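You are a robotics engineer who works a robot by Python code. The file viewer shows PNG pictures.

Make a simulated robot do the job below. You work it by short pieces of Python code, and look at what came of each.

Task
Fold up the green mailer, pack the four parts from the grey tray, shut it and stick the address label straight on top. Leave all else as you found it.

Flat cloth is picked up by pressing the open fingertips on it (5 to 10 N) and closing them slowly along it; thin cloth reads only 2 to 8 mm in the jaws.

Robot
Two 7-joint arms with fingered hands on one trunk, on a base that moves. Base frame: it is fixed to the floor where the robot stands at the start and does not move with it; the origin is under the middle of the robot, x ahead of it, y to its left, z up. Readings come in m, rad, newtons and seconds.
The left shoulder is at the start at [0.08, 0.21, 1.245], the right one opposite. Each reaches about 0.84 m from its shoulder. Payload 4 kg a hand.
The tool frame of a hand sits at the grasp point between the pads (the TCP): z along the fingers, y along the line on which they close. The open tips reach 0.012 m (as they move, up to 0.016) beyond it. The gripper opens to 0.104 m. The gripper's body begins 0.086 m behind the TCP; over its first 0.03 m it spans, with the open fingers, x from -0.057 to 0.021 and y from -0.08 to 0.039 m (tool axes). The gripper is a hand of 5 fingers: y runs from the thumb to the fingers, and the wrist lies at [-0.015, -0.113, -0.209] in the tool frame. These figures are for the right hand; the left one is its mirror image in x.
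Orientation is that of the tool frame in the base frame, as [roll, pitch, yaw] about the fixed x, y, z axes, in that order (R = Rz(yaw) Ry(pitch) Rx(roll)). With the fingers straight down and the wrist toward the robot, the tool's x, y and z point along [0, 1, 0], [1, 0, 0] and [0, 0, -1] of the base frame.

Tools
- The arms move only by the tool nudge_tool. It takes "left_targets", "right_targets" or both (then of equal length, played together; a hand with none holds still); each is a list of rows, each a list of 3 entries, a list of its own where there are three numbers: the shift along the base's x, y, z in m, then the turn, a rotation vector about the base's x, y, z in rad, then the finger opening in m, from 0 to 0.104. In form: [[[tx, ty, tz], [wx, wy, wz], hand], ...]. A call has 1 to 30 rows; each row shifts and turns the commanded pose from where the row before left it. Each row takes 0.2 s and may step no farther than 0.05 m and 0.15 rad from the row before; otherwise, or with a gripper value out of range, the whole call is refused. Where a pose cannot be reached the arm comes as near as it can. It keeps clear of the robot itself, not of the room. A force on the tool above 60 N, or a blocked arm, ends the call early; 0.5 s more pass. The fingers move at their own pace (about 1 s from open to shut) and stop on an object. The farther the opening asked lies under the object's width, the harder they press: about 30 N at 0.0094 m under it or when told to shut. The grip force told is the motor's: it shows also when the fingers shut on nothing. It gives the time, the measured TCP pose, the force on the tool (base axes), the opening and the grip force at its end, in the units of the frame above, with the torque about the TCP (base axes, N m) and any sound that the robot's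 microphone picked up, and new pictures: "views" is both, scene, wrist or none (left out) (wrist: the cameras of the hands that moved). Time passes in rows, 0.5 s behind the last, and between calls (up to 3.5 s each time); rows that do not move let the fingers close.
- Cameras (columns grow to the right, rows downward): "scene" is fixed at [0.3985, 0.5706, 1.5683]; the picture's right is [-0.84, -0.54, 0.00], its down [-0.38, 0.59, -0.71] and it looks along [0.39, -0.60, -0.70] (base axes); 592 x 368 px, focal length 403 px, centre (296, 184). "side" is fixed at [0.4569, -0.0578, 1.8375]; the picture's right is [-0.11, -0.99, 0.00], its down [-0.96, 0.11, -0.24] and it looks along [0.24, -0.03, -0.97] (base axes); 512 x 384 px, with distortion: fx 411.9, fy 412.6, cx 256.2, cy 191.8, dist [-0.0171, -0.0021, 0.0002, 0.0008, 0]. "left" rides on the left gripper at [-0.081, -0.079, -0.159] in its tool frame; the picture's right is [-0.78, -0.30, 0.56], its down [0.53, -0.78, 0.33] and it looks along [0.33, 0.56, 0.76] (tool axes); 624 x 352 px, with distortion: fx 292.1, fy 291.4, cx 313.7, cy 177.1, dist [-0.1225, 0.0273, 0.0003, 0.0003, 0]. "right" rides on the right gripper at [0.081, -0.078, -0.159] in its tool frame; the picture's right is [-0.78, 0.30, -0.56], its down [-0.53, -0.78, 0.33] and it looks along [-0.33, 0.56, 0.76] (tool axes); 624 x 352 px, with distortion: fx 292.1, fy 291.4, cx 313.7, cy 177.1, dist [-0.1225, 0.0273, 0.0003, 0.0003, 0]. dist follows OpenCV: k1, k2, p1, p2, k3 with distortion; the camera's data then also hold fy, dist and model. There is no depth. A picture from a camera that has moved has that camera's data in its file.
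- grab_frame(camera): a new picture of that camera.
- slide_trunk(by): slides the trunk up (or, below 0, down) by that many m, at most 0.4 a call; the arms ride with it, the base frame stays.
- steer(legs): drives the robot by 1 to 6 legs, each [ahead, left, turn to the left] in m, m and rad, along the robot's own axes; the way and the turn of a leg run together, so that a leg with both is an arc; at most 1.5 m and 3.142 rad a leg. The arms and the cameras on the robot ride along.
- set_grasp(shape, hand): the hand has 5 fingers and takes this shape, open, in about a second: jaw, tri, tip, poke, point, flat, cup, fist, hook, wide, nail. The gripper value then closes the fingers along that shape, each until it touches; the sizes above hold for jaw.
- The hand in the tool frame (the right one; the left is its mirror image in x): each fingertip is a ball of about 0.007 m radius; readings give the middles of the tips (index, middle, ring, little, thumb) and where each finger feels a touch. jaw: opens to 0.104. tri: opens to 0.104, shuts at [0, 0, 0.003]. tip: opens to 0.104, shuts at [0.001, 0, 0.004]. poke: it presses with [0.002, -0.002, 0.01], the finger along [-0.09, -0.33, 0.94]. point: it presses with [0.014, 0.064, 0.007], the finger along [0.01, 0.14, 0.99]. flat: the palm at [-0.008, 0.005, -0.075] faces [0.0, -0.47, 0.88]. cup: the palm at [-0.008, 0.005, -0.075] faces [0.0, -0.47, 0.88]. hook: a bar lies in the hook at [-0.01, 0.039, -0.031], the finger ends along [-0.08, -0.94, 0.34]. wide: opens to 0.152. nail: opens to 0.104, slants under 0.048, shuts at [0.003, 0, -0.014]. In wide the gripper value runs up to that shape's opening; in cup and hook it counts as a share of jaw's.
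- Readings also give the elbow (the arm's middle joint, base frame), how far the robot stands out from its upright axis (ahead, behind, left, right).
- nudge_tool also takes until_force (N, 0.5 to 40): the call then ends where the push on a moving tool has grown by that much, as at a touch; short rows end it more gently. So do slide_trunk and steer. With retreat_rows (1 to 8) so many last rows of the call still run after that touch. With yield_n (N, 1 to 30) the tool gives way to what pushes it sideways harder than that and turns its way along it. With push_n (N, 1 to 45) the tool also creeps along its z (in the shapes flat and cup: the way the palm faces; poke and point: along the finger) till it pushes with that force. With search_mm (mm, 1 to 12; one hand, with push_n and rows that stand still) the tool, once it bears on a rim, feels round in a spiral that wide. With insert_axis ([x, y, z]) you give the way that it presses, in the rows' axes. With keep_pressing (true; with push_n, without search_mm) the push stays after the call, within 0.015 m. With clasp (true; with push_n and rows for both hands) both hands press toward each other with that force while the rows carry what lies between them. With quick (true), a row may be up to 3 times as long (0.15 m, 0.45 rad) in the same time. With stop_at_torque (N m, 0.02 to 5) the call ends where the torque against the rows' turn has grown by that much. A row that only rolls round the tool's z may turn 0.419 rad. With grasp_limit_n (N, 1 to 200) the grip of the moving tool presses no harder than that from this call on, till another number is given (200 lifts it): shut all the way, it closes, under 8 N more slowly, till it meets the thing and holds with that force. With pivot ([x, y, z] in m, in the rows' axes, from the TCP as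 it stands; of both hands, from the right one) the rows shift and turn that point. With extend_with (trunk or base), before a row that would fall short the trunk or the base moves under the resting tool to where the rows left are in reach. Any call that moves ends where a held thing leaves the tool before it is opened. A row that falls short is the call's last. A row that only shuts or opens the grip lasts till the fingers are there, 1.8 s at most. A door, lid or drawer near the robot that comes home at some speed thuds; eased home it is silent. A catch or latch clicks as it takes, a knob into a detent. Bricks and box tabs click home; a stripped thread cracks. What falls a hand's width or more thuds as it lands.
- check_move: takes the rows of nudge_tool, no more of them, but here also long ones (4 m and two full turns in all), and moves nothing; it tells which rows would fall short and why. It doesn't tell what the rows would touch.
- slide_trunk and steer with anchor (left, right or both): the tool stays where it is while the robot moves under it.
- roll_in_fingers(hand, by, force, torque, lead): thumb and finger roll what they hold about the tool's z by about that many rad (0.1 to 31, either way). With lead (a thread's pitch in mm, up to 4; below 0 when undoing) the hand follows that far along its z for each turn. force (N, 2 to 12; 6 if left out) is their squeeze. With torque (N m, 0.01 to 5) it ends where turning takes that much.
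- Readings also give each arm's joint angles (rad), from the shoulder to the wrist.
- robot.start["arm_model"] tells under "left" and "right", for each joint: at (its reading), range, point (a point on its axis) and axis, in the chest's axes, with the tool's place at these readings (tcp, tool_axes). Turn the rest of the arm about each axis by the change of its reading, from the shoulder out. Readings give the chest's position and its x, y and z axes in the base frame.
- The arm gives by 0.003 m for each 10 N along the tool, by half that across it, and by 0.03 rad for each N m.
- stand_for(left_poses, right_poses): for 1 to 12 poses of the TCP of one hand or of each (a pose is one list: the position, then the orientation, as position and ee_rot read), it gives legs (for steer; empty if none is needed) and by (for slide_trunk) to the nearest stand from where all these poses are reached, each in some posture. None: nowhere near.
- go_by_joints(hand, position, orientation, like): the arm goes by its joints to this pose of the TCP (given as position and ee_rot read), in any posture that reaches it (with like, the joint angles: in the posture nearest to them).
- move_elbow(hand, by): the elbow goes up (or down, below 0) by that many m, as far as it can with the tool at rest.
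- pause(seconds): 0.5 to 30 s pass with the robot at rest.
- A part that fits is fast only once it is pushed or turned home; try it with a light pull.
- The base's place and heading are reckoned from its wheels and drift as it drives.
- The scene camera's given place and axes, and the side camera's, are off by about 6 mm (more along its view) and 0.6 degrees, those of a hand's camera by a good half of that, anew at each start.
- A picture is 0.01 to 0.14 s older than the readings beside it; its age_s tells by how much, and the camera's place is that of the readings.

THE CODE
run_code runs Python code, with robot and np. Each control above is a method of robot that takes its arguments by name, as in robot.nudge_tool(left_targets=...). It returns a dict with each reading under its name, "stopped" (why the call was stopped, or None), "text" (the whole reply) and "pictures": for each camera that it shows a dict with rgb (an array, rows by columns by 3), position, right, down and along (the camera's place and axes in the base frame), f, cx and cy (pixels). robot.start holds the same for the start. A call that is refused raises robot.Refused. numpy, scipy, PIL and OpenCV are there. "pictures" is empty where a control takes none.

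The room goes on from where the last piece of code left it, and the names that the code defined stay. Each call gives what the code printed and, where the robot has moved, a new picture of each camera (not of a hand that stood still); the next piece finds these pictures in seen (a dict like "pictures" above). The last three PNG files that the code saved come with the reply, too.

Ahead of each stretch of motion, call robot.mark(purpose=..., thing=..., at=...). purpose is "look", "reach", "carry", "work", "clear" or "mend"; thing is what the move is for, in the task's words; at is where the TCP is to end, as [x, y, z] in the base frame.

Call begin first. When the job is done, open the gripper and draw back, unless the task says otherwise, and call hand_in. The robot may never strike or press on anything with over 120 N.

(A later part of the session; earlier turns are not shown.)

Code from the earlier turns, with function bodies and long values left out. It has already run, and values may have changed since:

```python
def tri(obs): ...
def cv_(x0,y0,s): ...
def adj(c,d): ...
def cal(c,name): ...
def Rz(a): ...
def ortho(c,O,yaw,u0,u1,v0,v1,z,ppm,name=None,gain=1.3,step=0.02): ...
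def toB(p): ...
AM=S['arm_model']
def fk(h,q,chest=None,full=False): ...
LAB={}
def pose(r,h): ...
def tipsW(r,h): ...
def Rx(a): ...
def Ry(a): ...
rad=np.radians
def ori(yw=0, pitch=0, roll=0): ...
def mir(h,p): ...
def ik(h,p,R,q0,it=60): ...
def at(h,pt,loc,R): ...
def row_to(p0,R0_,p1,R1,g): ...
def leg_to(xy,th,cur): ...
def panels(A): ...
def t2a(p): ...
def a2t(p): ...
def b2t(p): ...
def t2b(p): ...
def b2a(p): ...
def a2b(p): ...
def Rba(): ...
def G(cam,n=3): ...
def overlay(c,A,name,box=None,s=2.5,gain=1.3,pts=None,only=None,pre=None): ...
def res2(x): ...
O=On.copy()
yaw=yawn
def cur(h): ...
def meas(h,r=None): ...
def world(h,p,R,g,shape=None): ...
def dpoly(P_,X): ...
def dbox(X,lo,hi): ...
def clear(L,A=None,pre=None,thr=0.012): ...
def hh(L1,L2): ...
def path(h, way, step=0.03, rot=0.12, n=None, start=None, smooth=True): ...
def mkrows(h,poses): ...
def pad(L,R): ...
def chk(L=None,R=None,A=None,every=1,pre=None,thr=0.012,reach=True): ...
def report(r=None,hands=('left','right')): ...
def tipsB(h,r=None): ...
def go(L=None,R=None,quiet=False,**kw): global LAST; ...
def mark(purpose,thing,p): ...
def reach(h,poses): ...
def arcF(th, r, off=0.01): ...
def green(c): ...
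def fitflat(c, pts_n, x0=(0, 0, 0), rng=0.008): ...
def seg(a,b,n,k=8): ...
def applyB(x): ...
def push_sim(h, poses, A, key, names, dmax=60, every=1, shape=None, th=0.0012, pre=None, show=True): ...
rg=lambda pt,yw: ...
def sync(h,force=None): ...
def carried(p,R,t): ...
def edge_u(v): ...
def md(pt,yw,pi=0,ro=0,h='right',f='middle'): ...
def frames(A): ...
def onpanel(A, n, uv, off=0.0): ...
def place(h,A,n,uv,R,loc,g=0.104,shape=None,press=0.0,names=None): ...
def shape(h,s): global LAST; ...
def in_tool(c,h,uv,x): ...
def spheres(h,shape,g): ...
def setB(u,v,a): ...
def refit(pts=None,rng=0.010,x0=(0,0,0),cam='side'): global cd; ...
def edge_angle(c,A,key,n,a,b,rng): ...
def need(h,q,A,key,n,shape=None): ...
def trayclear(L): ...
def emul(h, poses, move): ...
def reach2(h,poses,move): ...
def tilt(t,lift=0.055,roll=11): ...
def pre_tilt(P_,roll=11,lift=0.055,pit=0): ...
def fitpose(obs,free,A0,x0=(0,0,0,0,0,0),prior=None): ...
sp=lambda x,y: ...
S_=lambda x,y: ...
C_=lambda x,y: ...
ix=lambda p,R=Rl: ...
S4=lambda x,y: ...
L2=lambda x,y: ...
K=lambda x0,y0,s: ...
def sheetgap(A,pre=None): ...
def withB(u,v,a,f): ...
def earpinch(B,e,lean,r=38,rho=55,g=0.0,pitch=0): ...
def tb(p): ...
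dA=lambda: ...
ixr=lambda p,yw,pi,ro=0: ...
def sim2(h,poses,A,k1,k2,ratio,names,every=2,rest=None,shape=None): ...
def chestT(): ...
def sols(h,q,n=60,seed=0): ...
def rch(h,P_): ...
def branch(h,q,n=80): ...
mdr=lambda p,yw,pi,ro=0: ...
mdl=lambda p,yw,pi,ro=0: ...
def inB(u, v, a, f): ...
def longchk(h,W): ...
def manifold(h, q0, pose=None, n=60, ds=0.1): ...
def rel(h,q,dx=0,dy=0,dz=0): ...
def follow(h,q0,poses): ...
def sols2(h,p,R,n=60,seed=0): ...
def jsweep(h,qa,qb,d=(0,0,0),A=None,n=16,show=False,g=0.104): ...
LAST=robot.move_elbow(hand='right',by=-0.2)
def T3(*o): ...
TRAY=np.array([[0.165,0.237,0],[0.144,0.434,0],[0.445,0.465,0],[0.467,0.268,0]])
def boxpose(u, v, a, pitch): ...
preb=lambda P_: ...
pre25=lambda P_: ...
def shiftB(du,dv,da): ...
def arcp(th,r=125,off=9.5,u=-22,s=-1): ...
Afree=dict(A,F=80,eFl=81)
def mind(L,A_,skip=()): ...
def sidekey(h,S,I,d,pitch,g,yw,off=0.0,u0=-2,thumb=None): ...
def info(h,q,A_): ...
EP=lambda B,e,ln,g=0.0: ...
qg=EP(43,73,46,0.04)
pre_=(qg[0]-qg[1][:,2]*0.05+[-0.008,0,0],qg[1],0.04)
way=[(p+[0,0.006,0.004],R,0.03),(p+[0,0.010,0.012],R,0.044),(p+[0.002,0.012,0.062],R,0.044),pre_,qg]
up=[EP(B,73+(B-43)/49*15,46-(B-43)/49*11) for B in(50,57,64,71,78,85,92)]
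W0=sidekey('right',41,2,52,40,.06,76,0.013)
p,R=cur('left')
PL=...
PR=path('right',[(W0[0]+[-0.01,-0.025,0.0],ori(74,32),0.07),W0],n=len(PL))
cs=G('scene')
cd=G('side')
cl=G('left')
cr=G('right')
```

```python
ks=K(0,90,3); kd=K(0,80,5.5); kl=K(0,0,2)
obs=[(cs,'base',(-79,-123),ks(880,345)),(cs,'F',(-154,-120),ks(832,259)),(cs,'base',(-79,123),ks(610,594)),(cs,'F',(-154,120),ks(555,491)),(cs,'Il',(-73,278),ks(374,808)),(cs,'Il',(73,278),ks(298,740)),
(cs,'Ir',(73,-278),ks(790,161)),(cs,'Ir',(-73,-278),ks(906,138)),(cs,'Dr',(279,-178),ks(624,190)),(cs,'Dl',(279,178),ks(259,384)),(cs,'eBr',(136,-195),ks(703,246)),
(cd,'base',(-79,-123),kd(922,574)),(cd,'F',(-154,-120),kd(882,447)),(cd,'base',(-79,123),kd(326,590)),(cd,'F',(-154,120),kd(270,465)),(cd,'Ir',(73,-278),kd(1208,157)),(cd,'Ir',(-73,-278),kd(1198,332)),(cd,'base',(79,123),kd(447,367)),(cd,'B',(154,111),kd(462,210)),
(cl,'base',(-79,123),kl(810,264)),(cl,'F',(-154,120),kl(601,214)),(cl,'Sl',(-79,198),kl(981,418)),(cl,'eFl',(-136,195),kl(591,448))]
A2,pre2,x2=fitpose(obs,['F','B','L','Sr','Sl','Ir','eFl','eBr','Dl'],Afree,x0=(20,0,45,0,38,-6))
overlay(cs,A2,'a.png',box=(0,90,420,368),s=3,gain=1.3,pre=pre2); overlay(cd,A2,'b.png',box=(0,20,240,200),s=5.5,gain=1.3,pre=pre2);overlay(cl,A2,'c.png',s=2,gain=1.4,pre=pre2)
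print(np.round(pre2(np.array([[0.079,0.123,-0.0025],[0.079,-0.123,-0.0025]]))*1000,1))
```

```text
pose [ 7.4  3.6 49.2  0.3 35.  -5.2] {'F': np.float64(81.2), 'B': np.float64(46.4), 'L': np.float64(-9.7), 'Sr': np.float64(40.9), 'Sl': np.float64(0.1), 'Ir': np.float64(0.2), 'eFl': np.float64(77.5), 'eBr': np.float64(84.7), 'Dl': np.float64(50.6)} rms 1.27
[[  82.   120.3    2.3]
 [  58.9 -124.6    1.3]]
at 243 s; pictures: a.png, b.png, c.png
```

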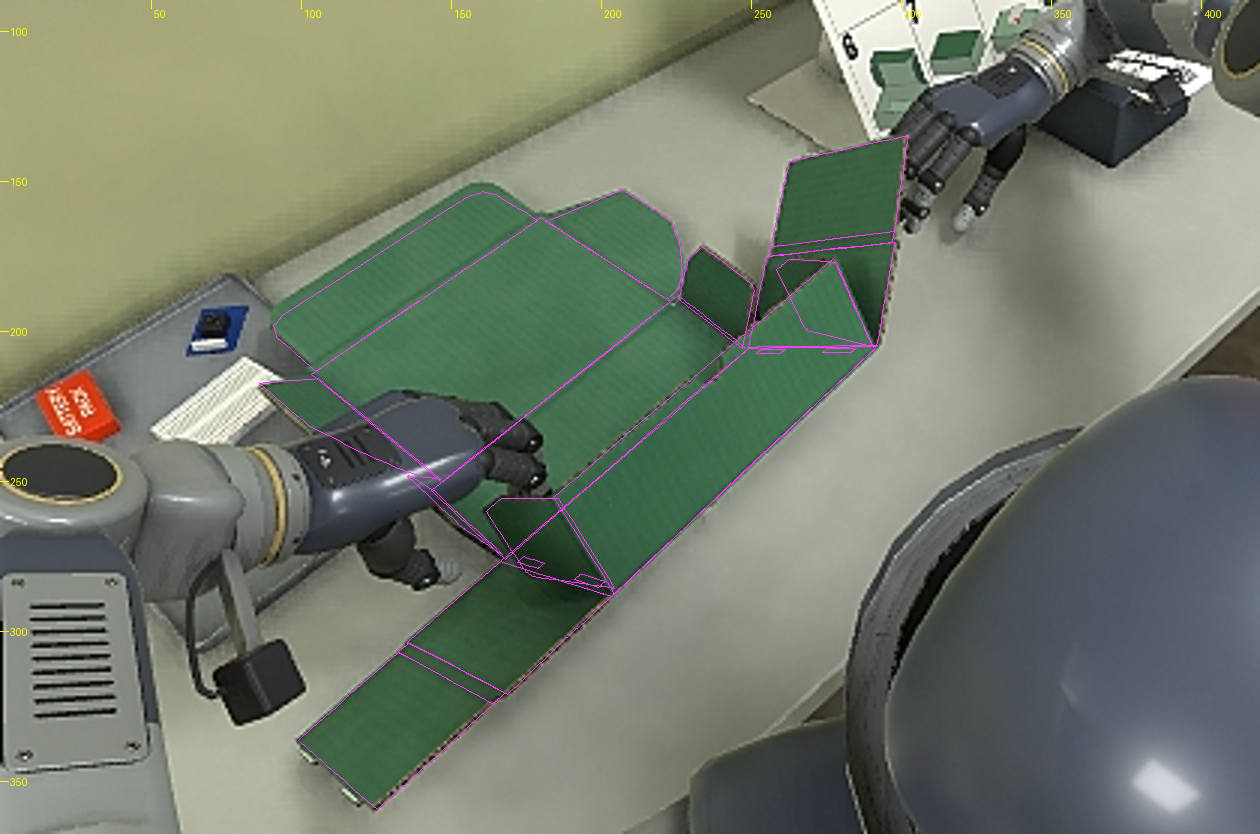

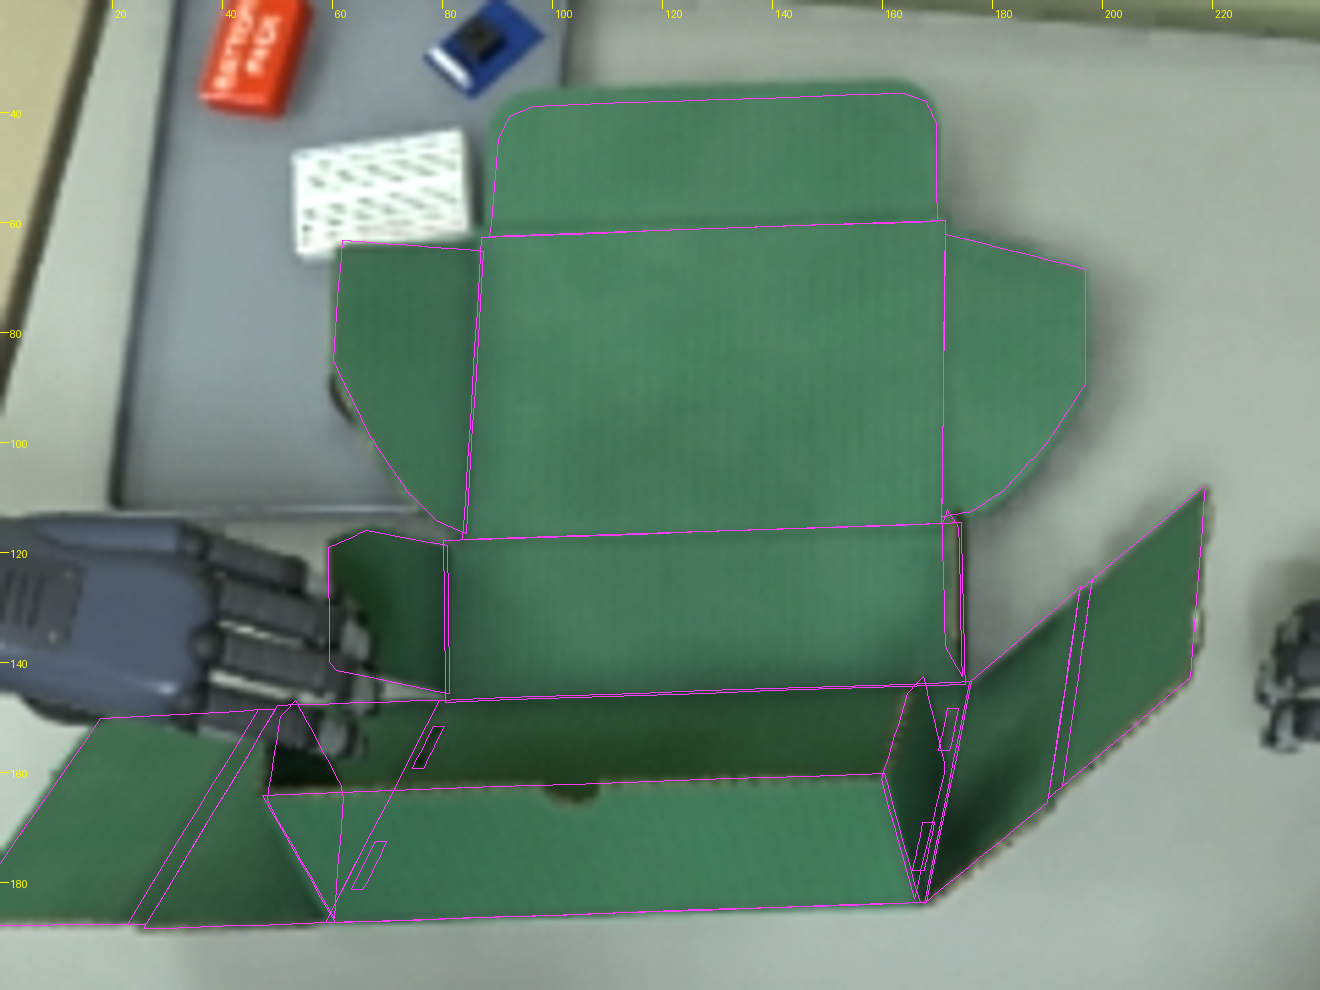

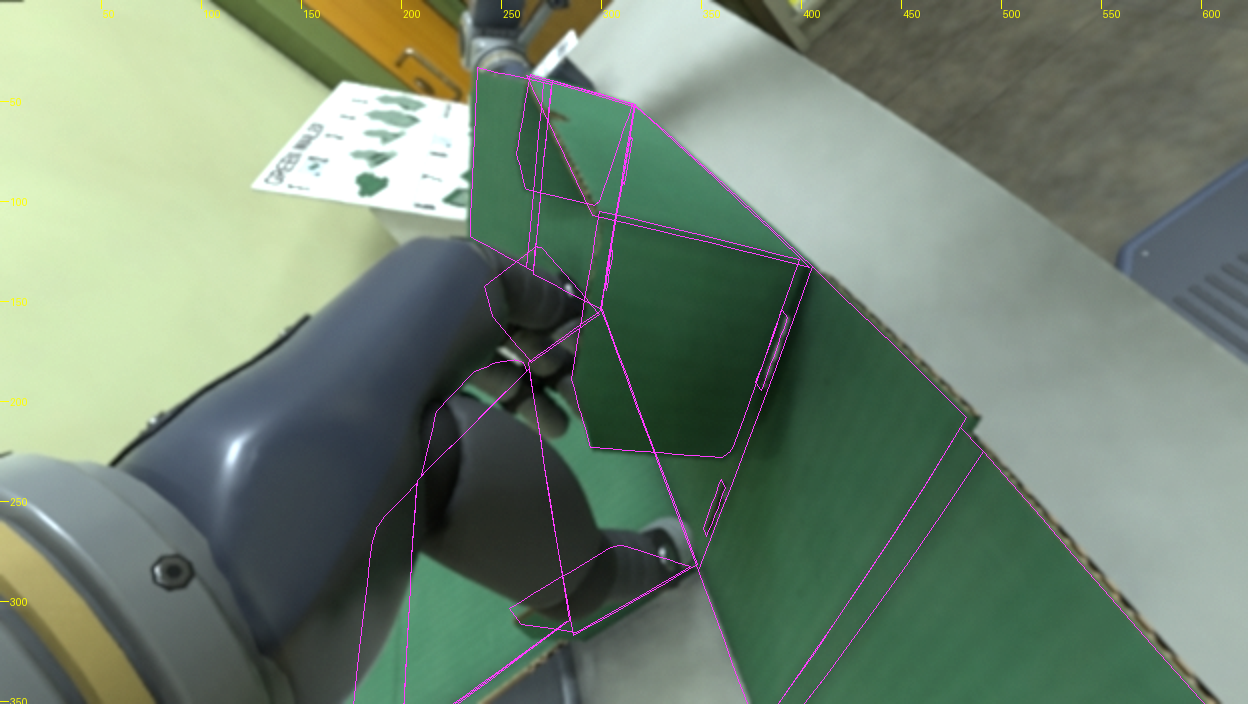

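```python
h1,h2=pre2(np.array([[0.079,0.123,-0.0025],[0.079,-0.123,-0.0025]])); d_=h1-h2; da=np.degrees(np.arctan2(-d_[0],d_[1])); m=(h1+h2)/2
o_=m[:2]*1000-79*np.array([np.cos(rad(da)),np.sin(rad(da))]); print(da,o_)
shiftB(o_[0],o_[1],da)
def tipf(t): 
    c=np.array([0.079,0,-0.0025]); R=Ry(rad(t)); return lambda P_:(P_-c)@R.T+c
At=dict(A2,eBl=73); preT=tipf(35)
overlay(cd,At,'b.png',box=(0,20,240,200),s=5,gain=1.3,pre=preT)
LO={h:np.array(AM[h]['range']).T for h in('left','right')}
def marg(h,q):
    lo,hi=LO[h]; m=np.minimum(q-lo,hi-q); m[3]=min(m[3],(q[3]-0.25)); return m.min(),int(m.argmin())+1
def stand(h,poses,d,q0=None):
    c,Rc_=chestT(); q=np.array(q0 if q0 is not None else LAST[h+'_joint angles'],float); out=[]
    for P_ in poses:
        p=Rc_.T@(b2a(P_[0])-c)-np.array(d); R=Rc_.T@Rba()@P_[1]
        q,e,_=ik(h,p,R,q,150)
        if e>2e-3: out.append((-round(e,3),0)); continue
        M=manifold(h,q,(p,R),n=12,ds=0.15); q=max(M,key=lambda m:marg(h,m[0])[0])[0]; m=marg(h,q); out.append((round(m[0],2),m[1]))
    return out,q
RK=[sidekey('right',41,2,52,32,.05,76,0.013),sidekey('right',60,8,52,42,.06,80),sidekey('right',90,25,52,51,.06,88),sidekey('right',90,45,52,52,.06,90),sidekey('right',90,90,52,32,.06,90),sidekey('right',90,178,52,0,.012,90)]
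LK=[earpinch(11.4,73,70,28,52,0.04,6),earpinch(43,73,70,28,52,0.0,6),earpinch(92,88,35,28,52,0.0,6)]
LM=[sidekey('left',41,2,52,32,.05,76,0.013),sidekey('left',90,45,52,52,.06,90),sidekey('left',90,178,52,0,.012,90)]
for d in[(0,0,0),(0.06,0,0),(0.1,0,0),(0.1,0,-0.06),(0.14,0,0),(0.1,-0.05,0),(0.14,-0.05,-0.05),(0.1,0.05,0)]:
    print(d,'R',*stand('right',RK,d)[0]); print('      L',*stand('left',LK+LM,d)[0])
```

```text
-5.377974133753074 [-8.2267  5.2517]
box [  9.3 126.1  -1. ] 7.2
(0, 0, 0) R (np.float64(0.36), 6) (np.float64(0.51), 6) (np.float64(0.48), 6) (np.float64(0.41), 4) (np.float64(0.67), 4) (np.float64(0.84), 4)
      L (np.float64(-0.15), 4) (np.float64(0.82), 6) (np.float64(0.74), 6) (np.float64(0.54), 6) (np.float64(0.46), 6) (np.float64(0.89), 1)
(0.06, 0, 0) R (np.float64(0.39), 6) (np.float64(0.58), 6) (np.float64(0.54), 6) (np.float64(0.53), 6) (np.float64(0.78), 6) (np.float64(0.91), 6)
      L (np.float64(0.48), 4) (np.float64(0.63), 1) (np.float64(0.38), 3) (np.float64(0.33), 1) (np.float64(0.48), 6) (np.float64(0.69), 1)
(0.1, 0, 0) R (np.float64(0.42), 6) (np.float64(0.58), 1) (np.float64(0.57), 5) (np.float64(0.56), 6) (np.float64(0.81), 6) (np.float64(0.87), 3)
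      L (np.float64(0.61), 5) (np.float64(0.5), 1) (np.float64(0.27), 3) (np.float64(0.22), 1) (np.float64(0.35), 5) (np.float64(0.57), 3)
(0.1, 0, -0.06) R (np.float64(0.51), 1) (np.float64(0.55), 1) (np.float64(0.59), 5) (np.float64(0.59), 6) (np.float64(0.83), 5) (np.float64(0.89), 3)
      L (np.float64(0.58), 5) (np.float64(0.48), 1) (np.float64(0.33), 1) (np.float64(0.17), 1) (np.float64(0.3), 5) (np.float64(0.6), 1)
(0.14, 0, 0) R (np.float64(0.37), 6) (np.float64(0.44), 1) (np.float64(0.59), 1) (np.float64(0.59), 5) (np.float64(0.74), 1) (np.float64(0.85), 6)
      L (np.float64(0.66), 5) (np.float64(0.42), 1) (np.float64(0.15), 3) (np.float64(0.13), 1) (np.float64(0.22), 1) (np.float64(0.46), 3)
(0.1, -0.05, 0) R (np.float64(0.33), 6) (np.float64(0.62), 1) (np.float64(0.68), 5) (np.float64(0.65), 5) (np.float64(0.91), 5) (np.float64(0.94), 3)
      L (np.float64(0.5), 6) (np.float64(0.46), 1) (np.float64(0.26), 3) (np.float64(0.26), 1) (np.float64(0.35), 5) (np.float64(0.52), 1)
(0.14, -0.05, -0.05) R (np.float64(0.36), 6) (np.float64(0.47), 1) (np.float64(0.66), 1) (np.float64(0.72), 5) (np.float64(0.88), 1) (np.float64(0.82), 4)
      L (np.float64(0.53), 6) (np.float64(0.34), 1) (np.float64(0.19), 1) (np.float64(0.12), 1) (np.float64(0.19), 5) (np.float64(0.44), 1)
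(0.1, 0.05, 0) R (np.float64(0.47), 6) (np.float64(0.49), 5) (np.float64(0.49), 6) (np.float64(0.49), 6) (np.float64(0.75), 5) (np.float64(0.83), 3)
      L (np.float64(0.7), 6) (np.float64(0.56), 1) (np.float64(0.15), 3) (np.float64(0.21), 5) (np.float64(0.36), 1) (np.float64(0.66), 3)
at 243 s; pictures: b.png
```

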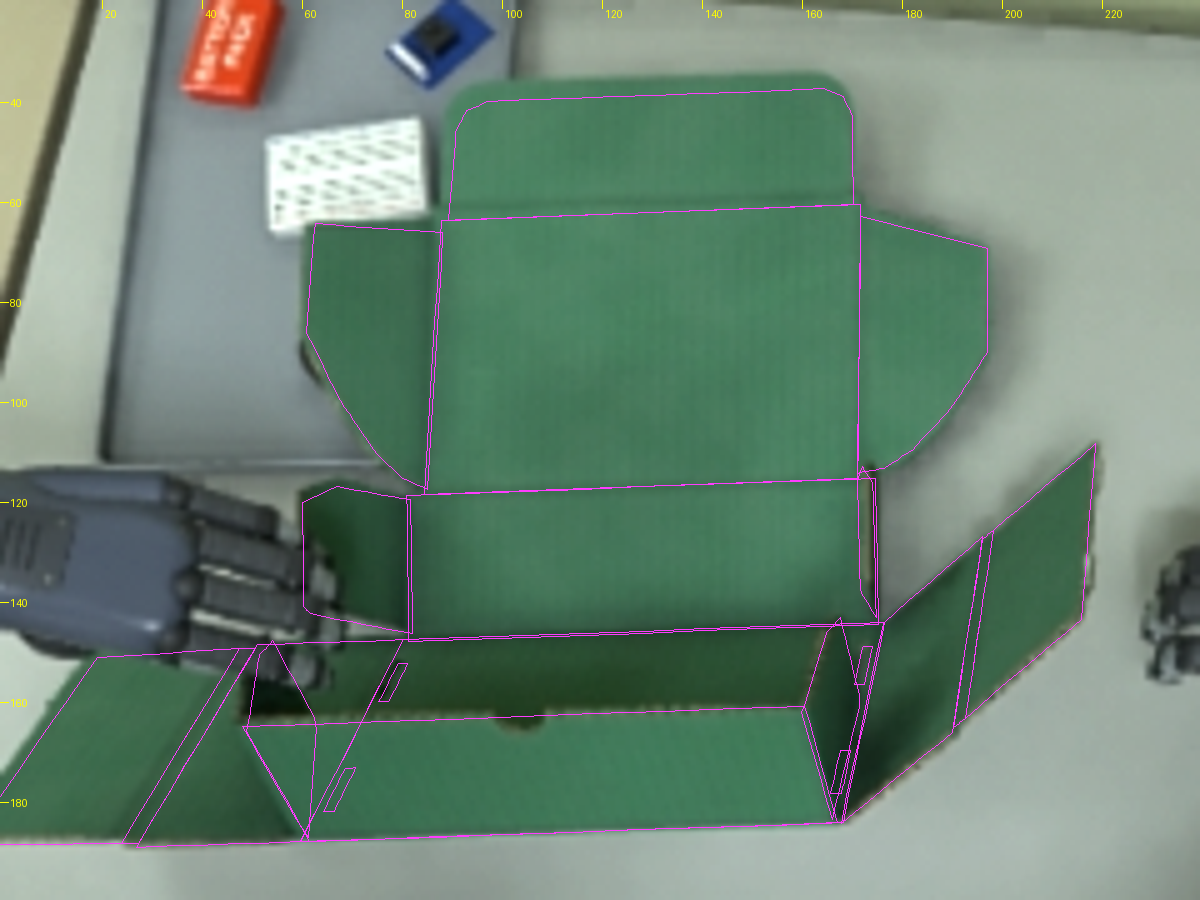

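```python
def ep(Bw,e,ln,g=0.0): return earpinch(Bw,e,ln,28,52,g,6)
p,R=cur('left')
for ln in(72,76,80):
    qg=ep(11.4,73,ln,0.044); pre_=(qg[0]-qg[1][:,2]*0.04+[-0.006,0,0],qg[1],0.044)
    PL=path('left',[pre_,qg],step=0.02)
    up=[ep(Bw,e,l) for Bw,e,l in((19,73,ln),(27,73,ln),(35,74,ln),(43,75,ln-2),(50,77,ln-7),(57,79,ln-14),(64,81,60),(71,83,54),(78,85,48),(85,87,42),(92,88,36))]
    print(ln,rch('left',PL+up),stand('left',[qg],(0,0,0))[0])
    if ln==76:
        for q in PL: print(np.round(q[0]*1000),clear(world('left',*q),At,preT,thr=0.014),trayclear(world('left',*q)))
        for q,Bw in zip(up,(19,27,35,43,50,57,64,71,78,85,92)):
            t=max(0,46-Bw); print(Bw,np.round(q[0]*1000),{k:v for k,v in clear(world('left',*q),dict(At,B=Bw+t,L=0),tipf(t),thr=0.012).items() if k!='eBl'})
print(clear(world('right',*cur('right'),0.06),Afree,thr=0.04))
```

```text
72 every row is in reach [(np.float64(-0.01), 4)]
76 every row is in reach [(np.float64(0.17), 4)]
[ 50. 144.  98.] {'eFl': 'index 11'} (126, 124)
[ 67. 146.  95.] {} (111, 109)
[ 82. 148.  90.] {} (96, 94)
[ 91. 146.  82.] {} (84, 81)
[ 95. 141.  68.] {} (72, 70)
[ 97. 135.  53.] {} (59, 59)
19 [ 89. 135.  55.] {}
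27 [ 81. 135.  56.] {}
35 [ 73. 134.  56.] {}
43 [ 65. 133.  54.] {}
50 [ 58. 131.  53.] {}
57 [ 51. 130.  50.] {}
64 [ 45. 128.  46.] {}
71 [ 39. 126.  42.] {}
78 [ 34. 124.  37.] {}
85 [ 30. 122.  31.] {'eFl': 'thumb 8'}
92 [ 26. 122.  25.] {'base': 'index 11', 'eFl': 'thumb 3', 'Dl': 'palm 10'}
80 every row is in reach [(np.float64(0.31), 4)]
{'table': 'thumb 8', 'printer': 'wrist 19', 'Ir': 'middle 26'}
at 243 s; pictures: scene, side
```

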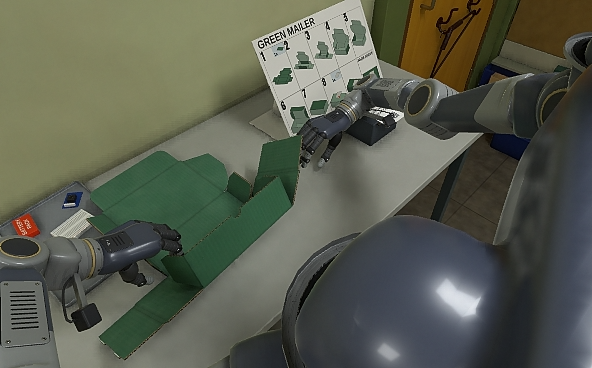

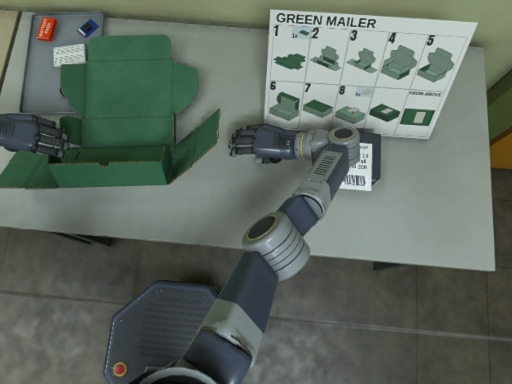

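```python
def ok(L=None,R=None):
    for h,P_ in(('left',L),('right',R)):
        if P_:
            t=rch(h,P_)
            if not t.startswith('every'): raise RuntimeError(t)
qg=ep(11.4,73,78,0.044); pre_=(qg[0]-qg[1][:,2]*0.04+[-0.006,0,0],qg[1],0.044)
PL=path('left',[pre_,qg],step=0.02); PL+=[(qg[0],qg[1],0.0)]
ok(L=PL)
mark('mend','green mailer: take the left back ear to stand the blank up again',qg[0])
go(L=PL,grasp_limit_n=16)
print(np.round(tipsB('left')*1000).tolist())
cs=G('scene'); cd=G('side'); cl=G('left')
overlay(cs,At,'a.png',box=(0,90,420,368),s=3,gain=1.3,pre=preT); overlay(cd,At,'b.png',box=(0,20,240,200),s=5,gain=1.3,pre=preT);overlay(cl,At,'c.png',s=2,gain=1.4,pre=preT)
```

```text
t 246.3 stopped None {'left_touch': [[-0.0056, 0.0, 0.0034], [0.0099, -0.0011, 0.0028], [0.0283, -0.0012, -0.0007], [0.0418, -0.0006, -0.0099], [0.0001, -0.0031, 0.0033]]}
  left p [ 96.3 135.6  52.9] err [-0.3  0.6  0. ] 0.3deg F [-1.2 -0.6  0.6] gap 0.0012 grip 15.0 elbow z 0.30
  right p [  31.6 -299.3   39.3] err [ 1.1 -0.8  0.2] 0.1deg F [ 0.7  0.2 -0.2] gap 0.0633 grip 0.1 elbow z 0.27
[[90.0, 129.0, 52.0], [107.0, 129.0, 52.0], [123.0, 131.0, 53.0], [139.0, 135.0, 66.0], [97.0, 143.0, 46.0]]
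at 246 s; pictures: scene, left, side, a.png, b.png, c.png
```

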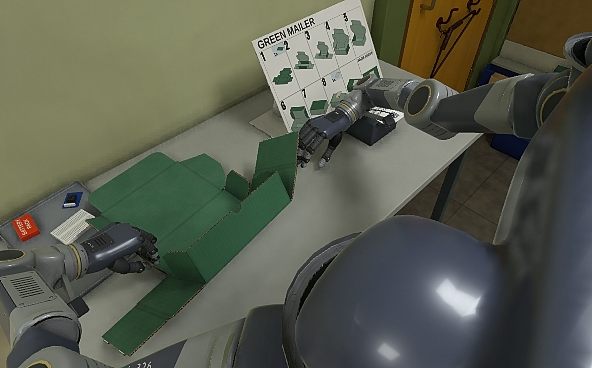

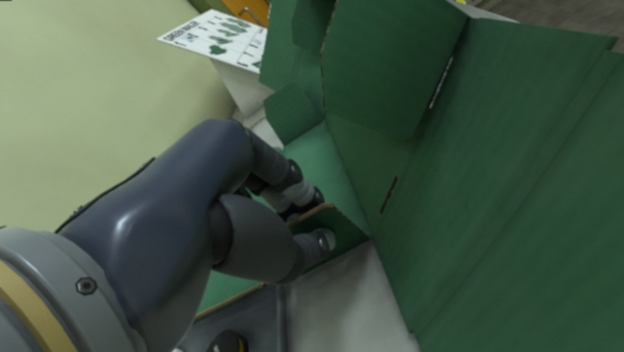

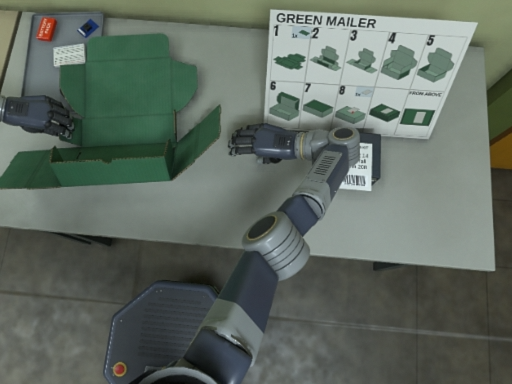

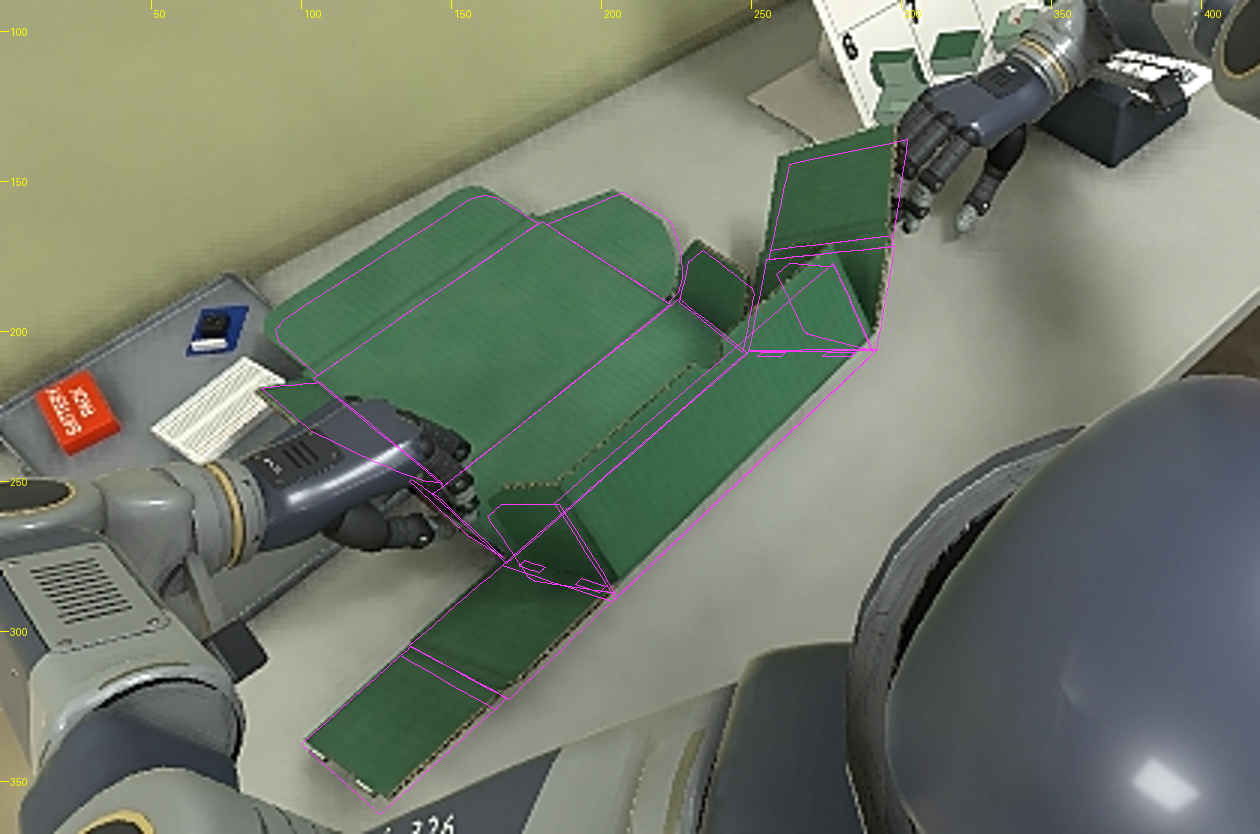

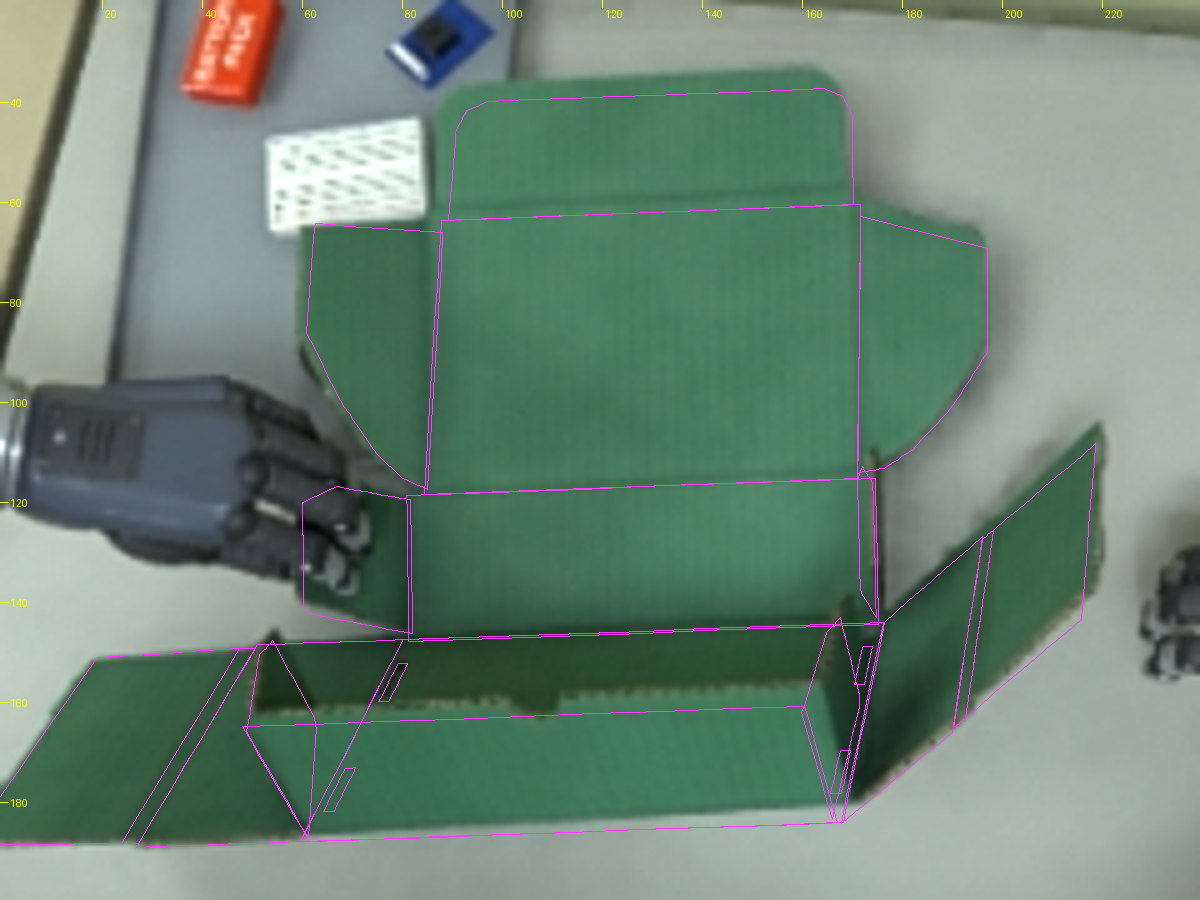

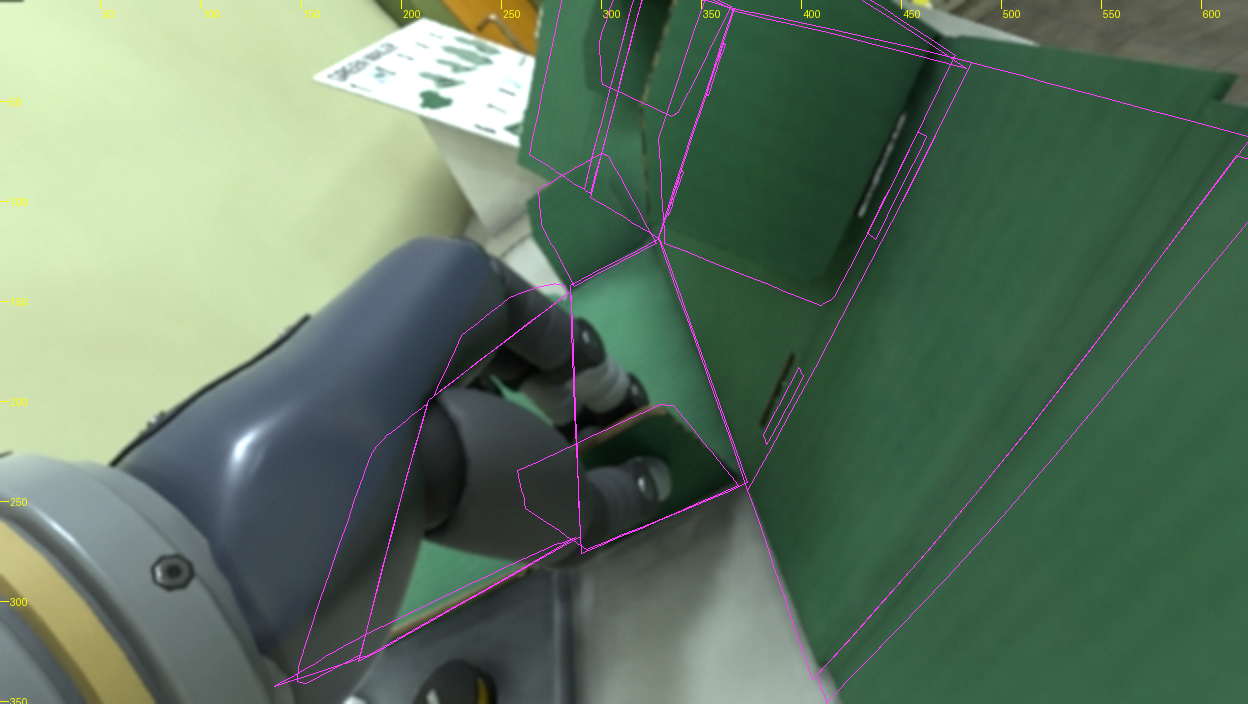

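```python
UP=[(16,73,78),(22,73,78),(29,73,78),(36,74,78),(43,75,76),(50,77,72),(57,79,66),(64,81,60),(70,83,54),(76,85,49)]
PL=[ep(*a) for a in UP]; ok(L=PL)
mark('work','green mailer: stand the back wall up',PL[-1][0])
go(L=PL)
print(np.round(tipsB('left')*1000).tolist())
cs=G('scene'); cd=G('side'); cl=G('left')
A=dict(Afree,B=76,eBl=85,L=-3,Dl=50,eFl=78,eBr=85)
overlay(cs,A,'a.png',box=(0,60,420,368),s=3,gain=1.3); overlay(cd,A,'b.png',box=(0,20,260,230),s=4.6,gain=1.3);overlay(cl,A,'c.png',s=2,gain=1.4)
```

```text
t 248.9 stopped None {'left_touch': [[-0.0059, 0.0009, 0.0032], [0.0105, 0.0, 0.0029], [0.0281, -0.0014, -0.0003], [0.0418, -0.0027, -0.0133], [0.0012, -0.0022, 0.002]]}
  left p [ 35.3 123.6  41.5] err [-0.2 -0.6  3.3] 0.8deg F [-0.9  1.   8.1] gap 0.0002 grip 16.6 elbow z 0.26
  right p [  29.4 -298.1   40. ] err [-1.1  0.3  0.9] 0.1deg F [-0.6  0.2 -0.5] gap 0.0633 grip 0.0 elbow z 0.27
[[32.0, 117.0, 36.0], [45.0, 118.0, 46.0], [58.0, 120.0, 58.0], [62.0, 120.0, 77.0], [38.0, 130.0, 40.0]]
at 249 s; pictures: scene, left, side, a.png, b.png, c.png
```

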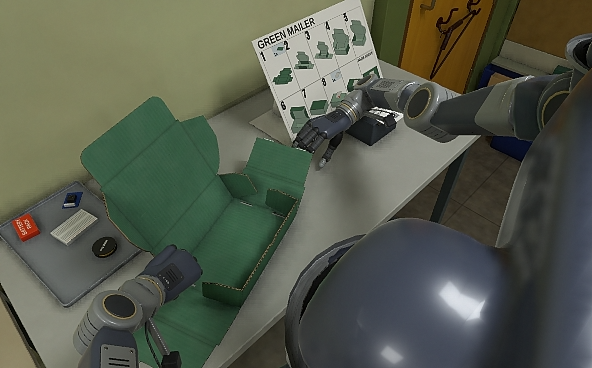

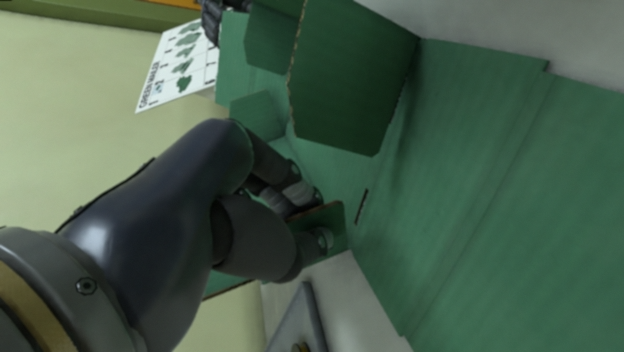

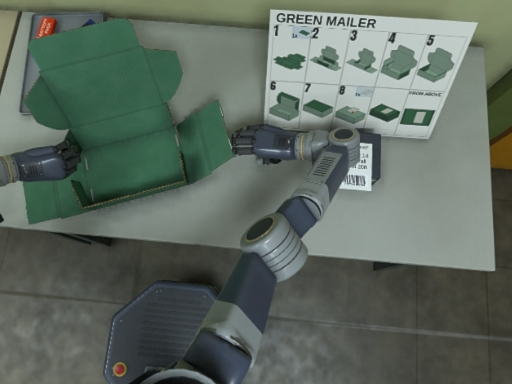

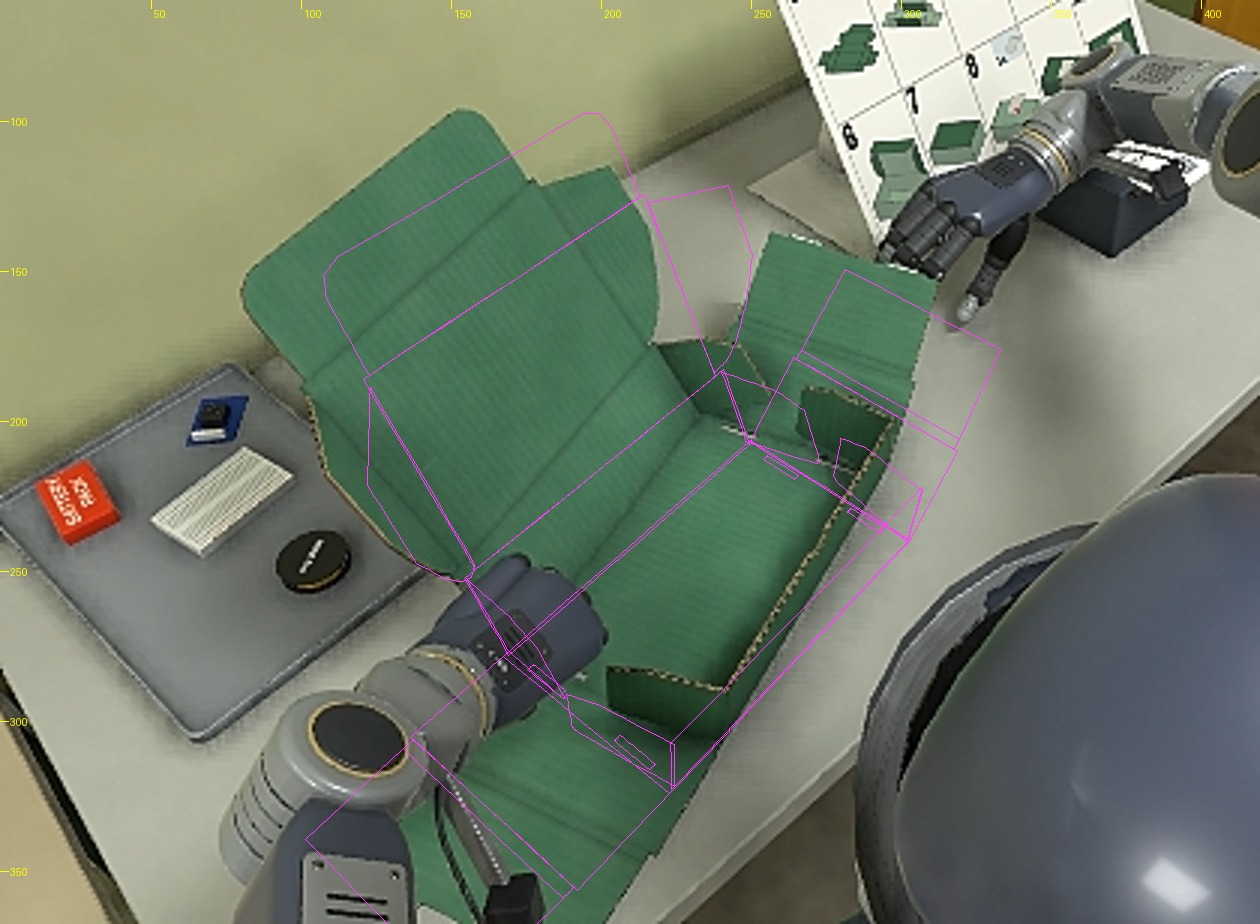

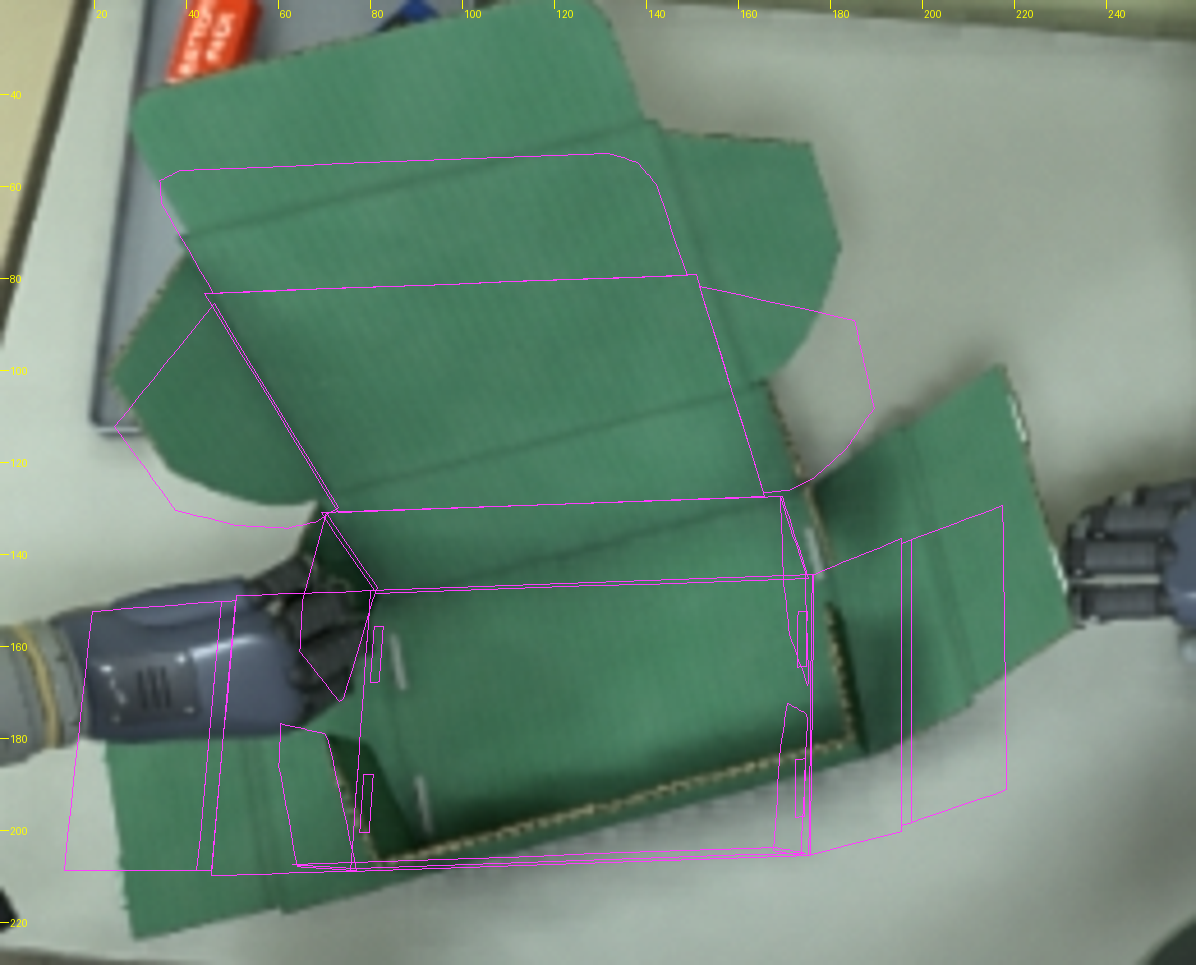

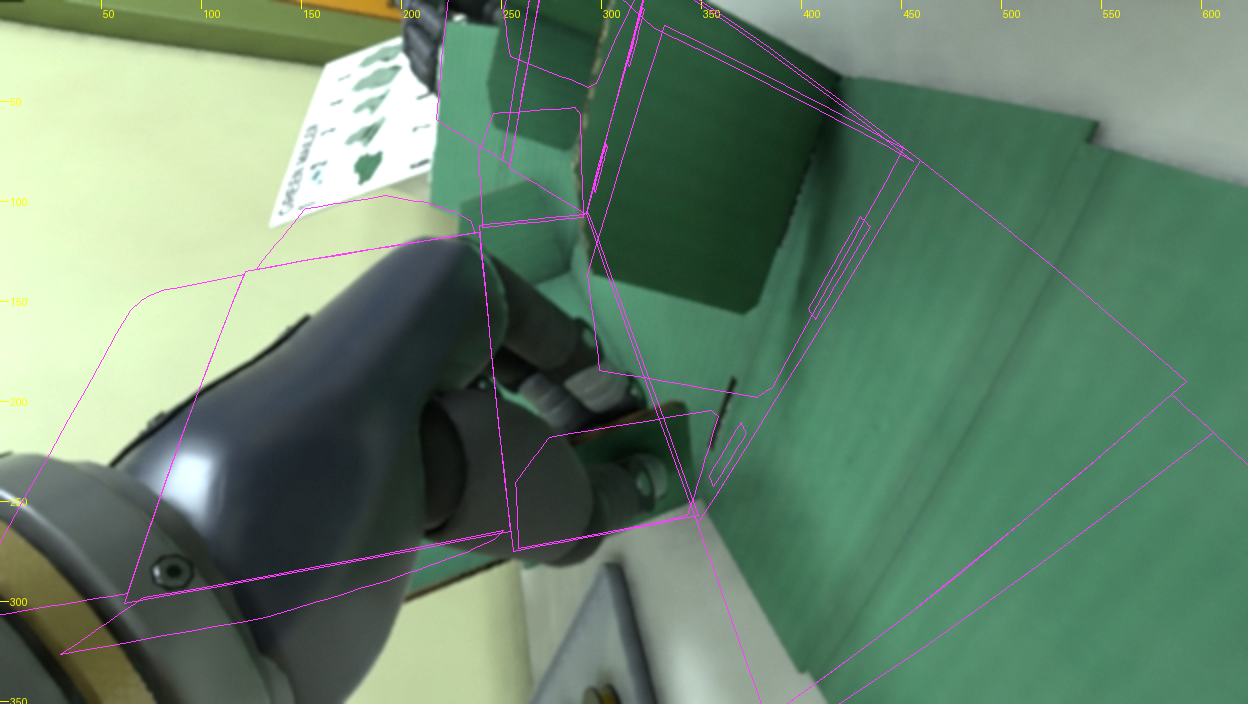

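```python
ks=K(0,60,3); kd=K(0,20,4.6); kl=K(0,0,2)
obs=[(cs,'F',(-154,-120),ks(890,421)),(cs,'F',(-154,120),ks(726,690)),(cs,'base',(79,-123),ks(697,415)),(cs,'Ir',(73,-278),ks(772,233)),(cs,'Ir',(-73,-278),ks(937,278)),(cs,'Dr',(279,-178),ks(611,168)),(cs,'B',(154,-111),ks(650,346)),(cs,'L',(308,111),ks(303,383)),(cs,'eFl',(-136,195),ks(608,668)),(cs,'Sl',(-79,198),ks(657,855)),
(cd,'F',(-154,-120),kd(852,740)),(cd,'F',(-154,120),kd(380,865)),(cd,'Ir',(73,-278),kd(1002,364)),(cd,'Ir',(-73,-278),kd(1073,626)),(cd,'Il',(-73,278),kd(134,939)),(cd,'Sl',(-79,198),kd(283,913)),(cd,'Dr',(279,-178),kd(810,144)),(cd,'L',(308,111),kd(178,236)),(cd,'B',(154,-120),kd(768,378)),(cd,'base',(42,117),kd(398,662)),(cd,'base',(-42,117),kd(424,804)),
(cl,'eBl',(84,194),kl(686,403)),(cl,'base',(79,123),kl(700,502)),(cl,'Sl',(79,198),kl(800,672)),(cl,'Sl',(-79,198),kl(1098,121)),(cl,'base',(-79,123),kl(842,77)),(cl,'base',(42,117),kl(723,414))]
A3,pre3,x3=fitpose(obs,['F','B','L','Sr','eFl','eBl'],A,x0=(20,-15,0,0,0,13),prior=(50,50,2,1,1,20))
shiftB(x3[0],x3[1],x3[5]); A=A3
def onear(h,A_,n='eBl'):
    M=frames(A_)[n]; q=(tipsB(h)-M[:3,3])@M[:3,:3]; return np.round((np.abs(q)-[0.079,0.12,0])*1000).tolist()
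print(onear('left',A)); report(); print(np.round(meas('left')[1],2)); print(np.round(tipsB('right')*1000).tolist(),clear(world('right',*meas('right'),0.06),A,thr=0.03))
overlay(cs,A,'a.png',box=(0,60,420,368),s=3,gain=1.3); overlay(cd,A,'b.png',box=(0,20,260,230),s=4.6,gain=1.3);overlay(cl,A,'c.png',s=2,gain=1.6)
```

```text
pose [ 21.3 -18.7   1.9  -0.2   0.1  13.8] {'F': np.float64(82.1), 'B': np.float64(65.1), 'L': np.float64(-5.0), 'Sr': np.float64(38.5), 'eFl': np.float64(80.2), 'eBl': np.float64(70.0)} rms 1.37
box [ 32.7 110.3  -1. ] 21.1
[[18.0, 49.0, 6.0], [33.0, 41.0, 6.0], [50.0, 35.0, 5.0], [68.0, 38.0, 7.0], [26.0, 46.0, 6.0]]
t 248.9 stopped None {'left_touch': [[-0.0059, 0.0009, 0.0032], [0.0105, 0.0, 0.0029], [0.0281, -0.0014, -0.0003], [0.0418, -0.0027, -0.0133], [0.0012, -0.0022, 0.002]]}
  left p [ 47.7 134.9  41.5] err [-0.3 -0.6  3.3] 0.8deg F [-0.6  1.2  8.1] gap 0.0002 grip 16.6 elbow z 0.26
  right p [ -58.9 -273.3   40. ] err [-1.   0.6  0.9] 0.1deg F [-0.6  0.3 -0.5] gap 0.0633 grip 0.0 elbow z 0.27
[[ 0.77 -0.37  0.51]
 [-0.24 -0.92 -0.3 ]
 [ 0.58  0.11 -0.8 ]]
[[-51.0, -241.0, 59.0], [-35.0, -246.0, 59.0], [-20.0, -254.0, 63.0], [-8.0, -267.0, 74.0], [-72.0, -300.0, 15.0]] {'table': 'thumb 9', 'printer': 'wrist 20', 'Ir': 'index -1'}
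at 249 s; pictures: a.png, b.png, c.png
```

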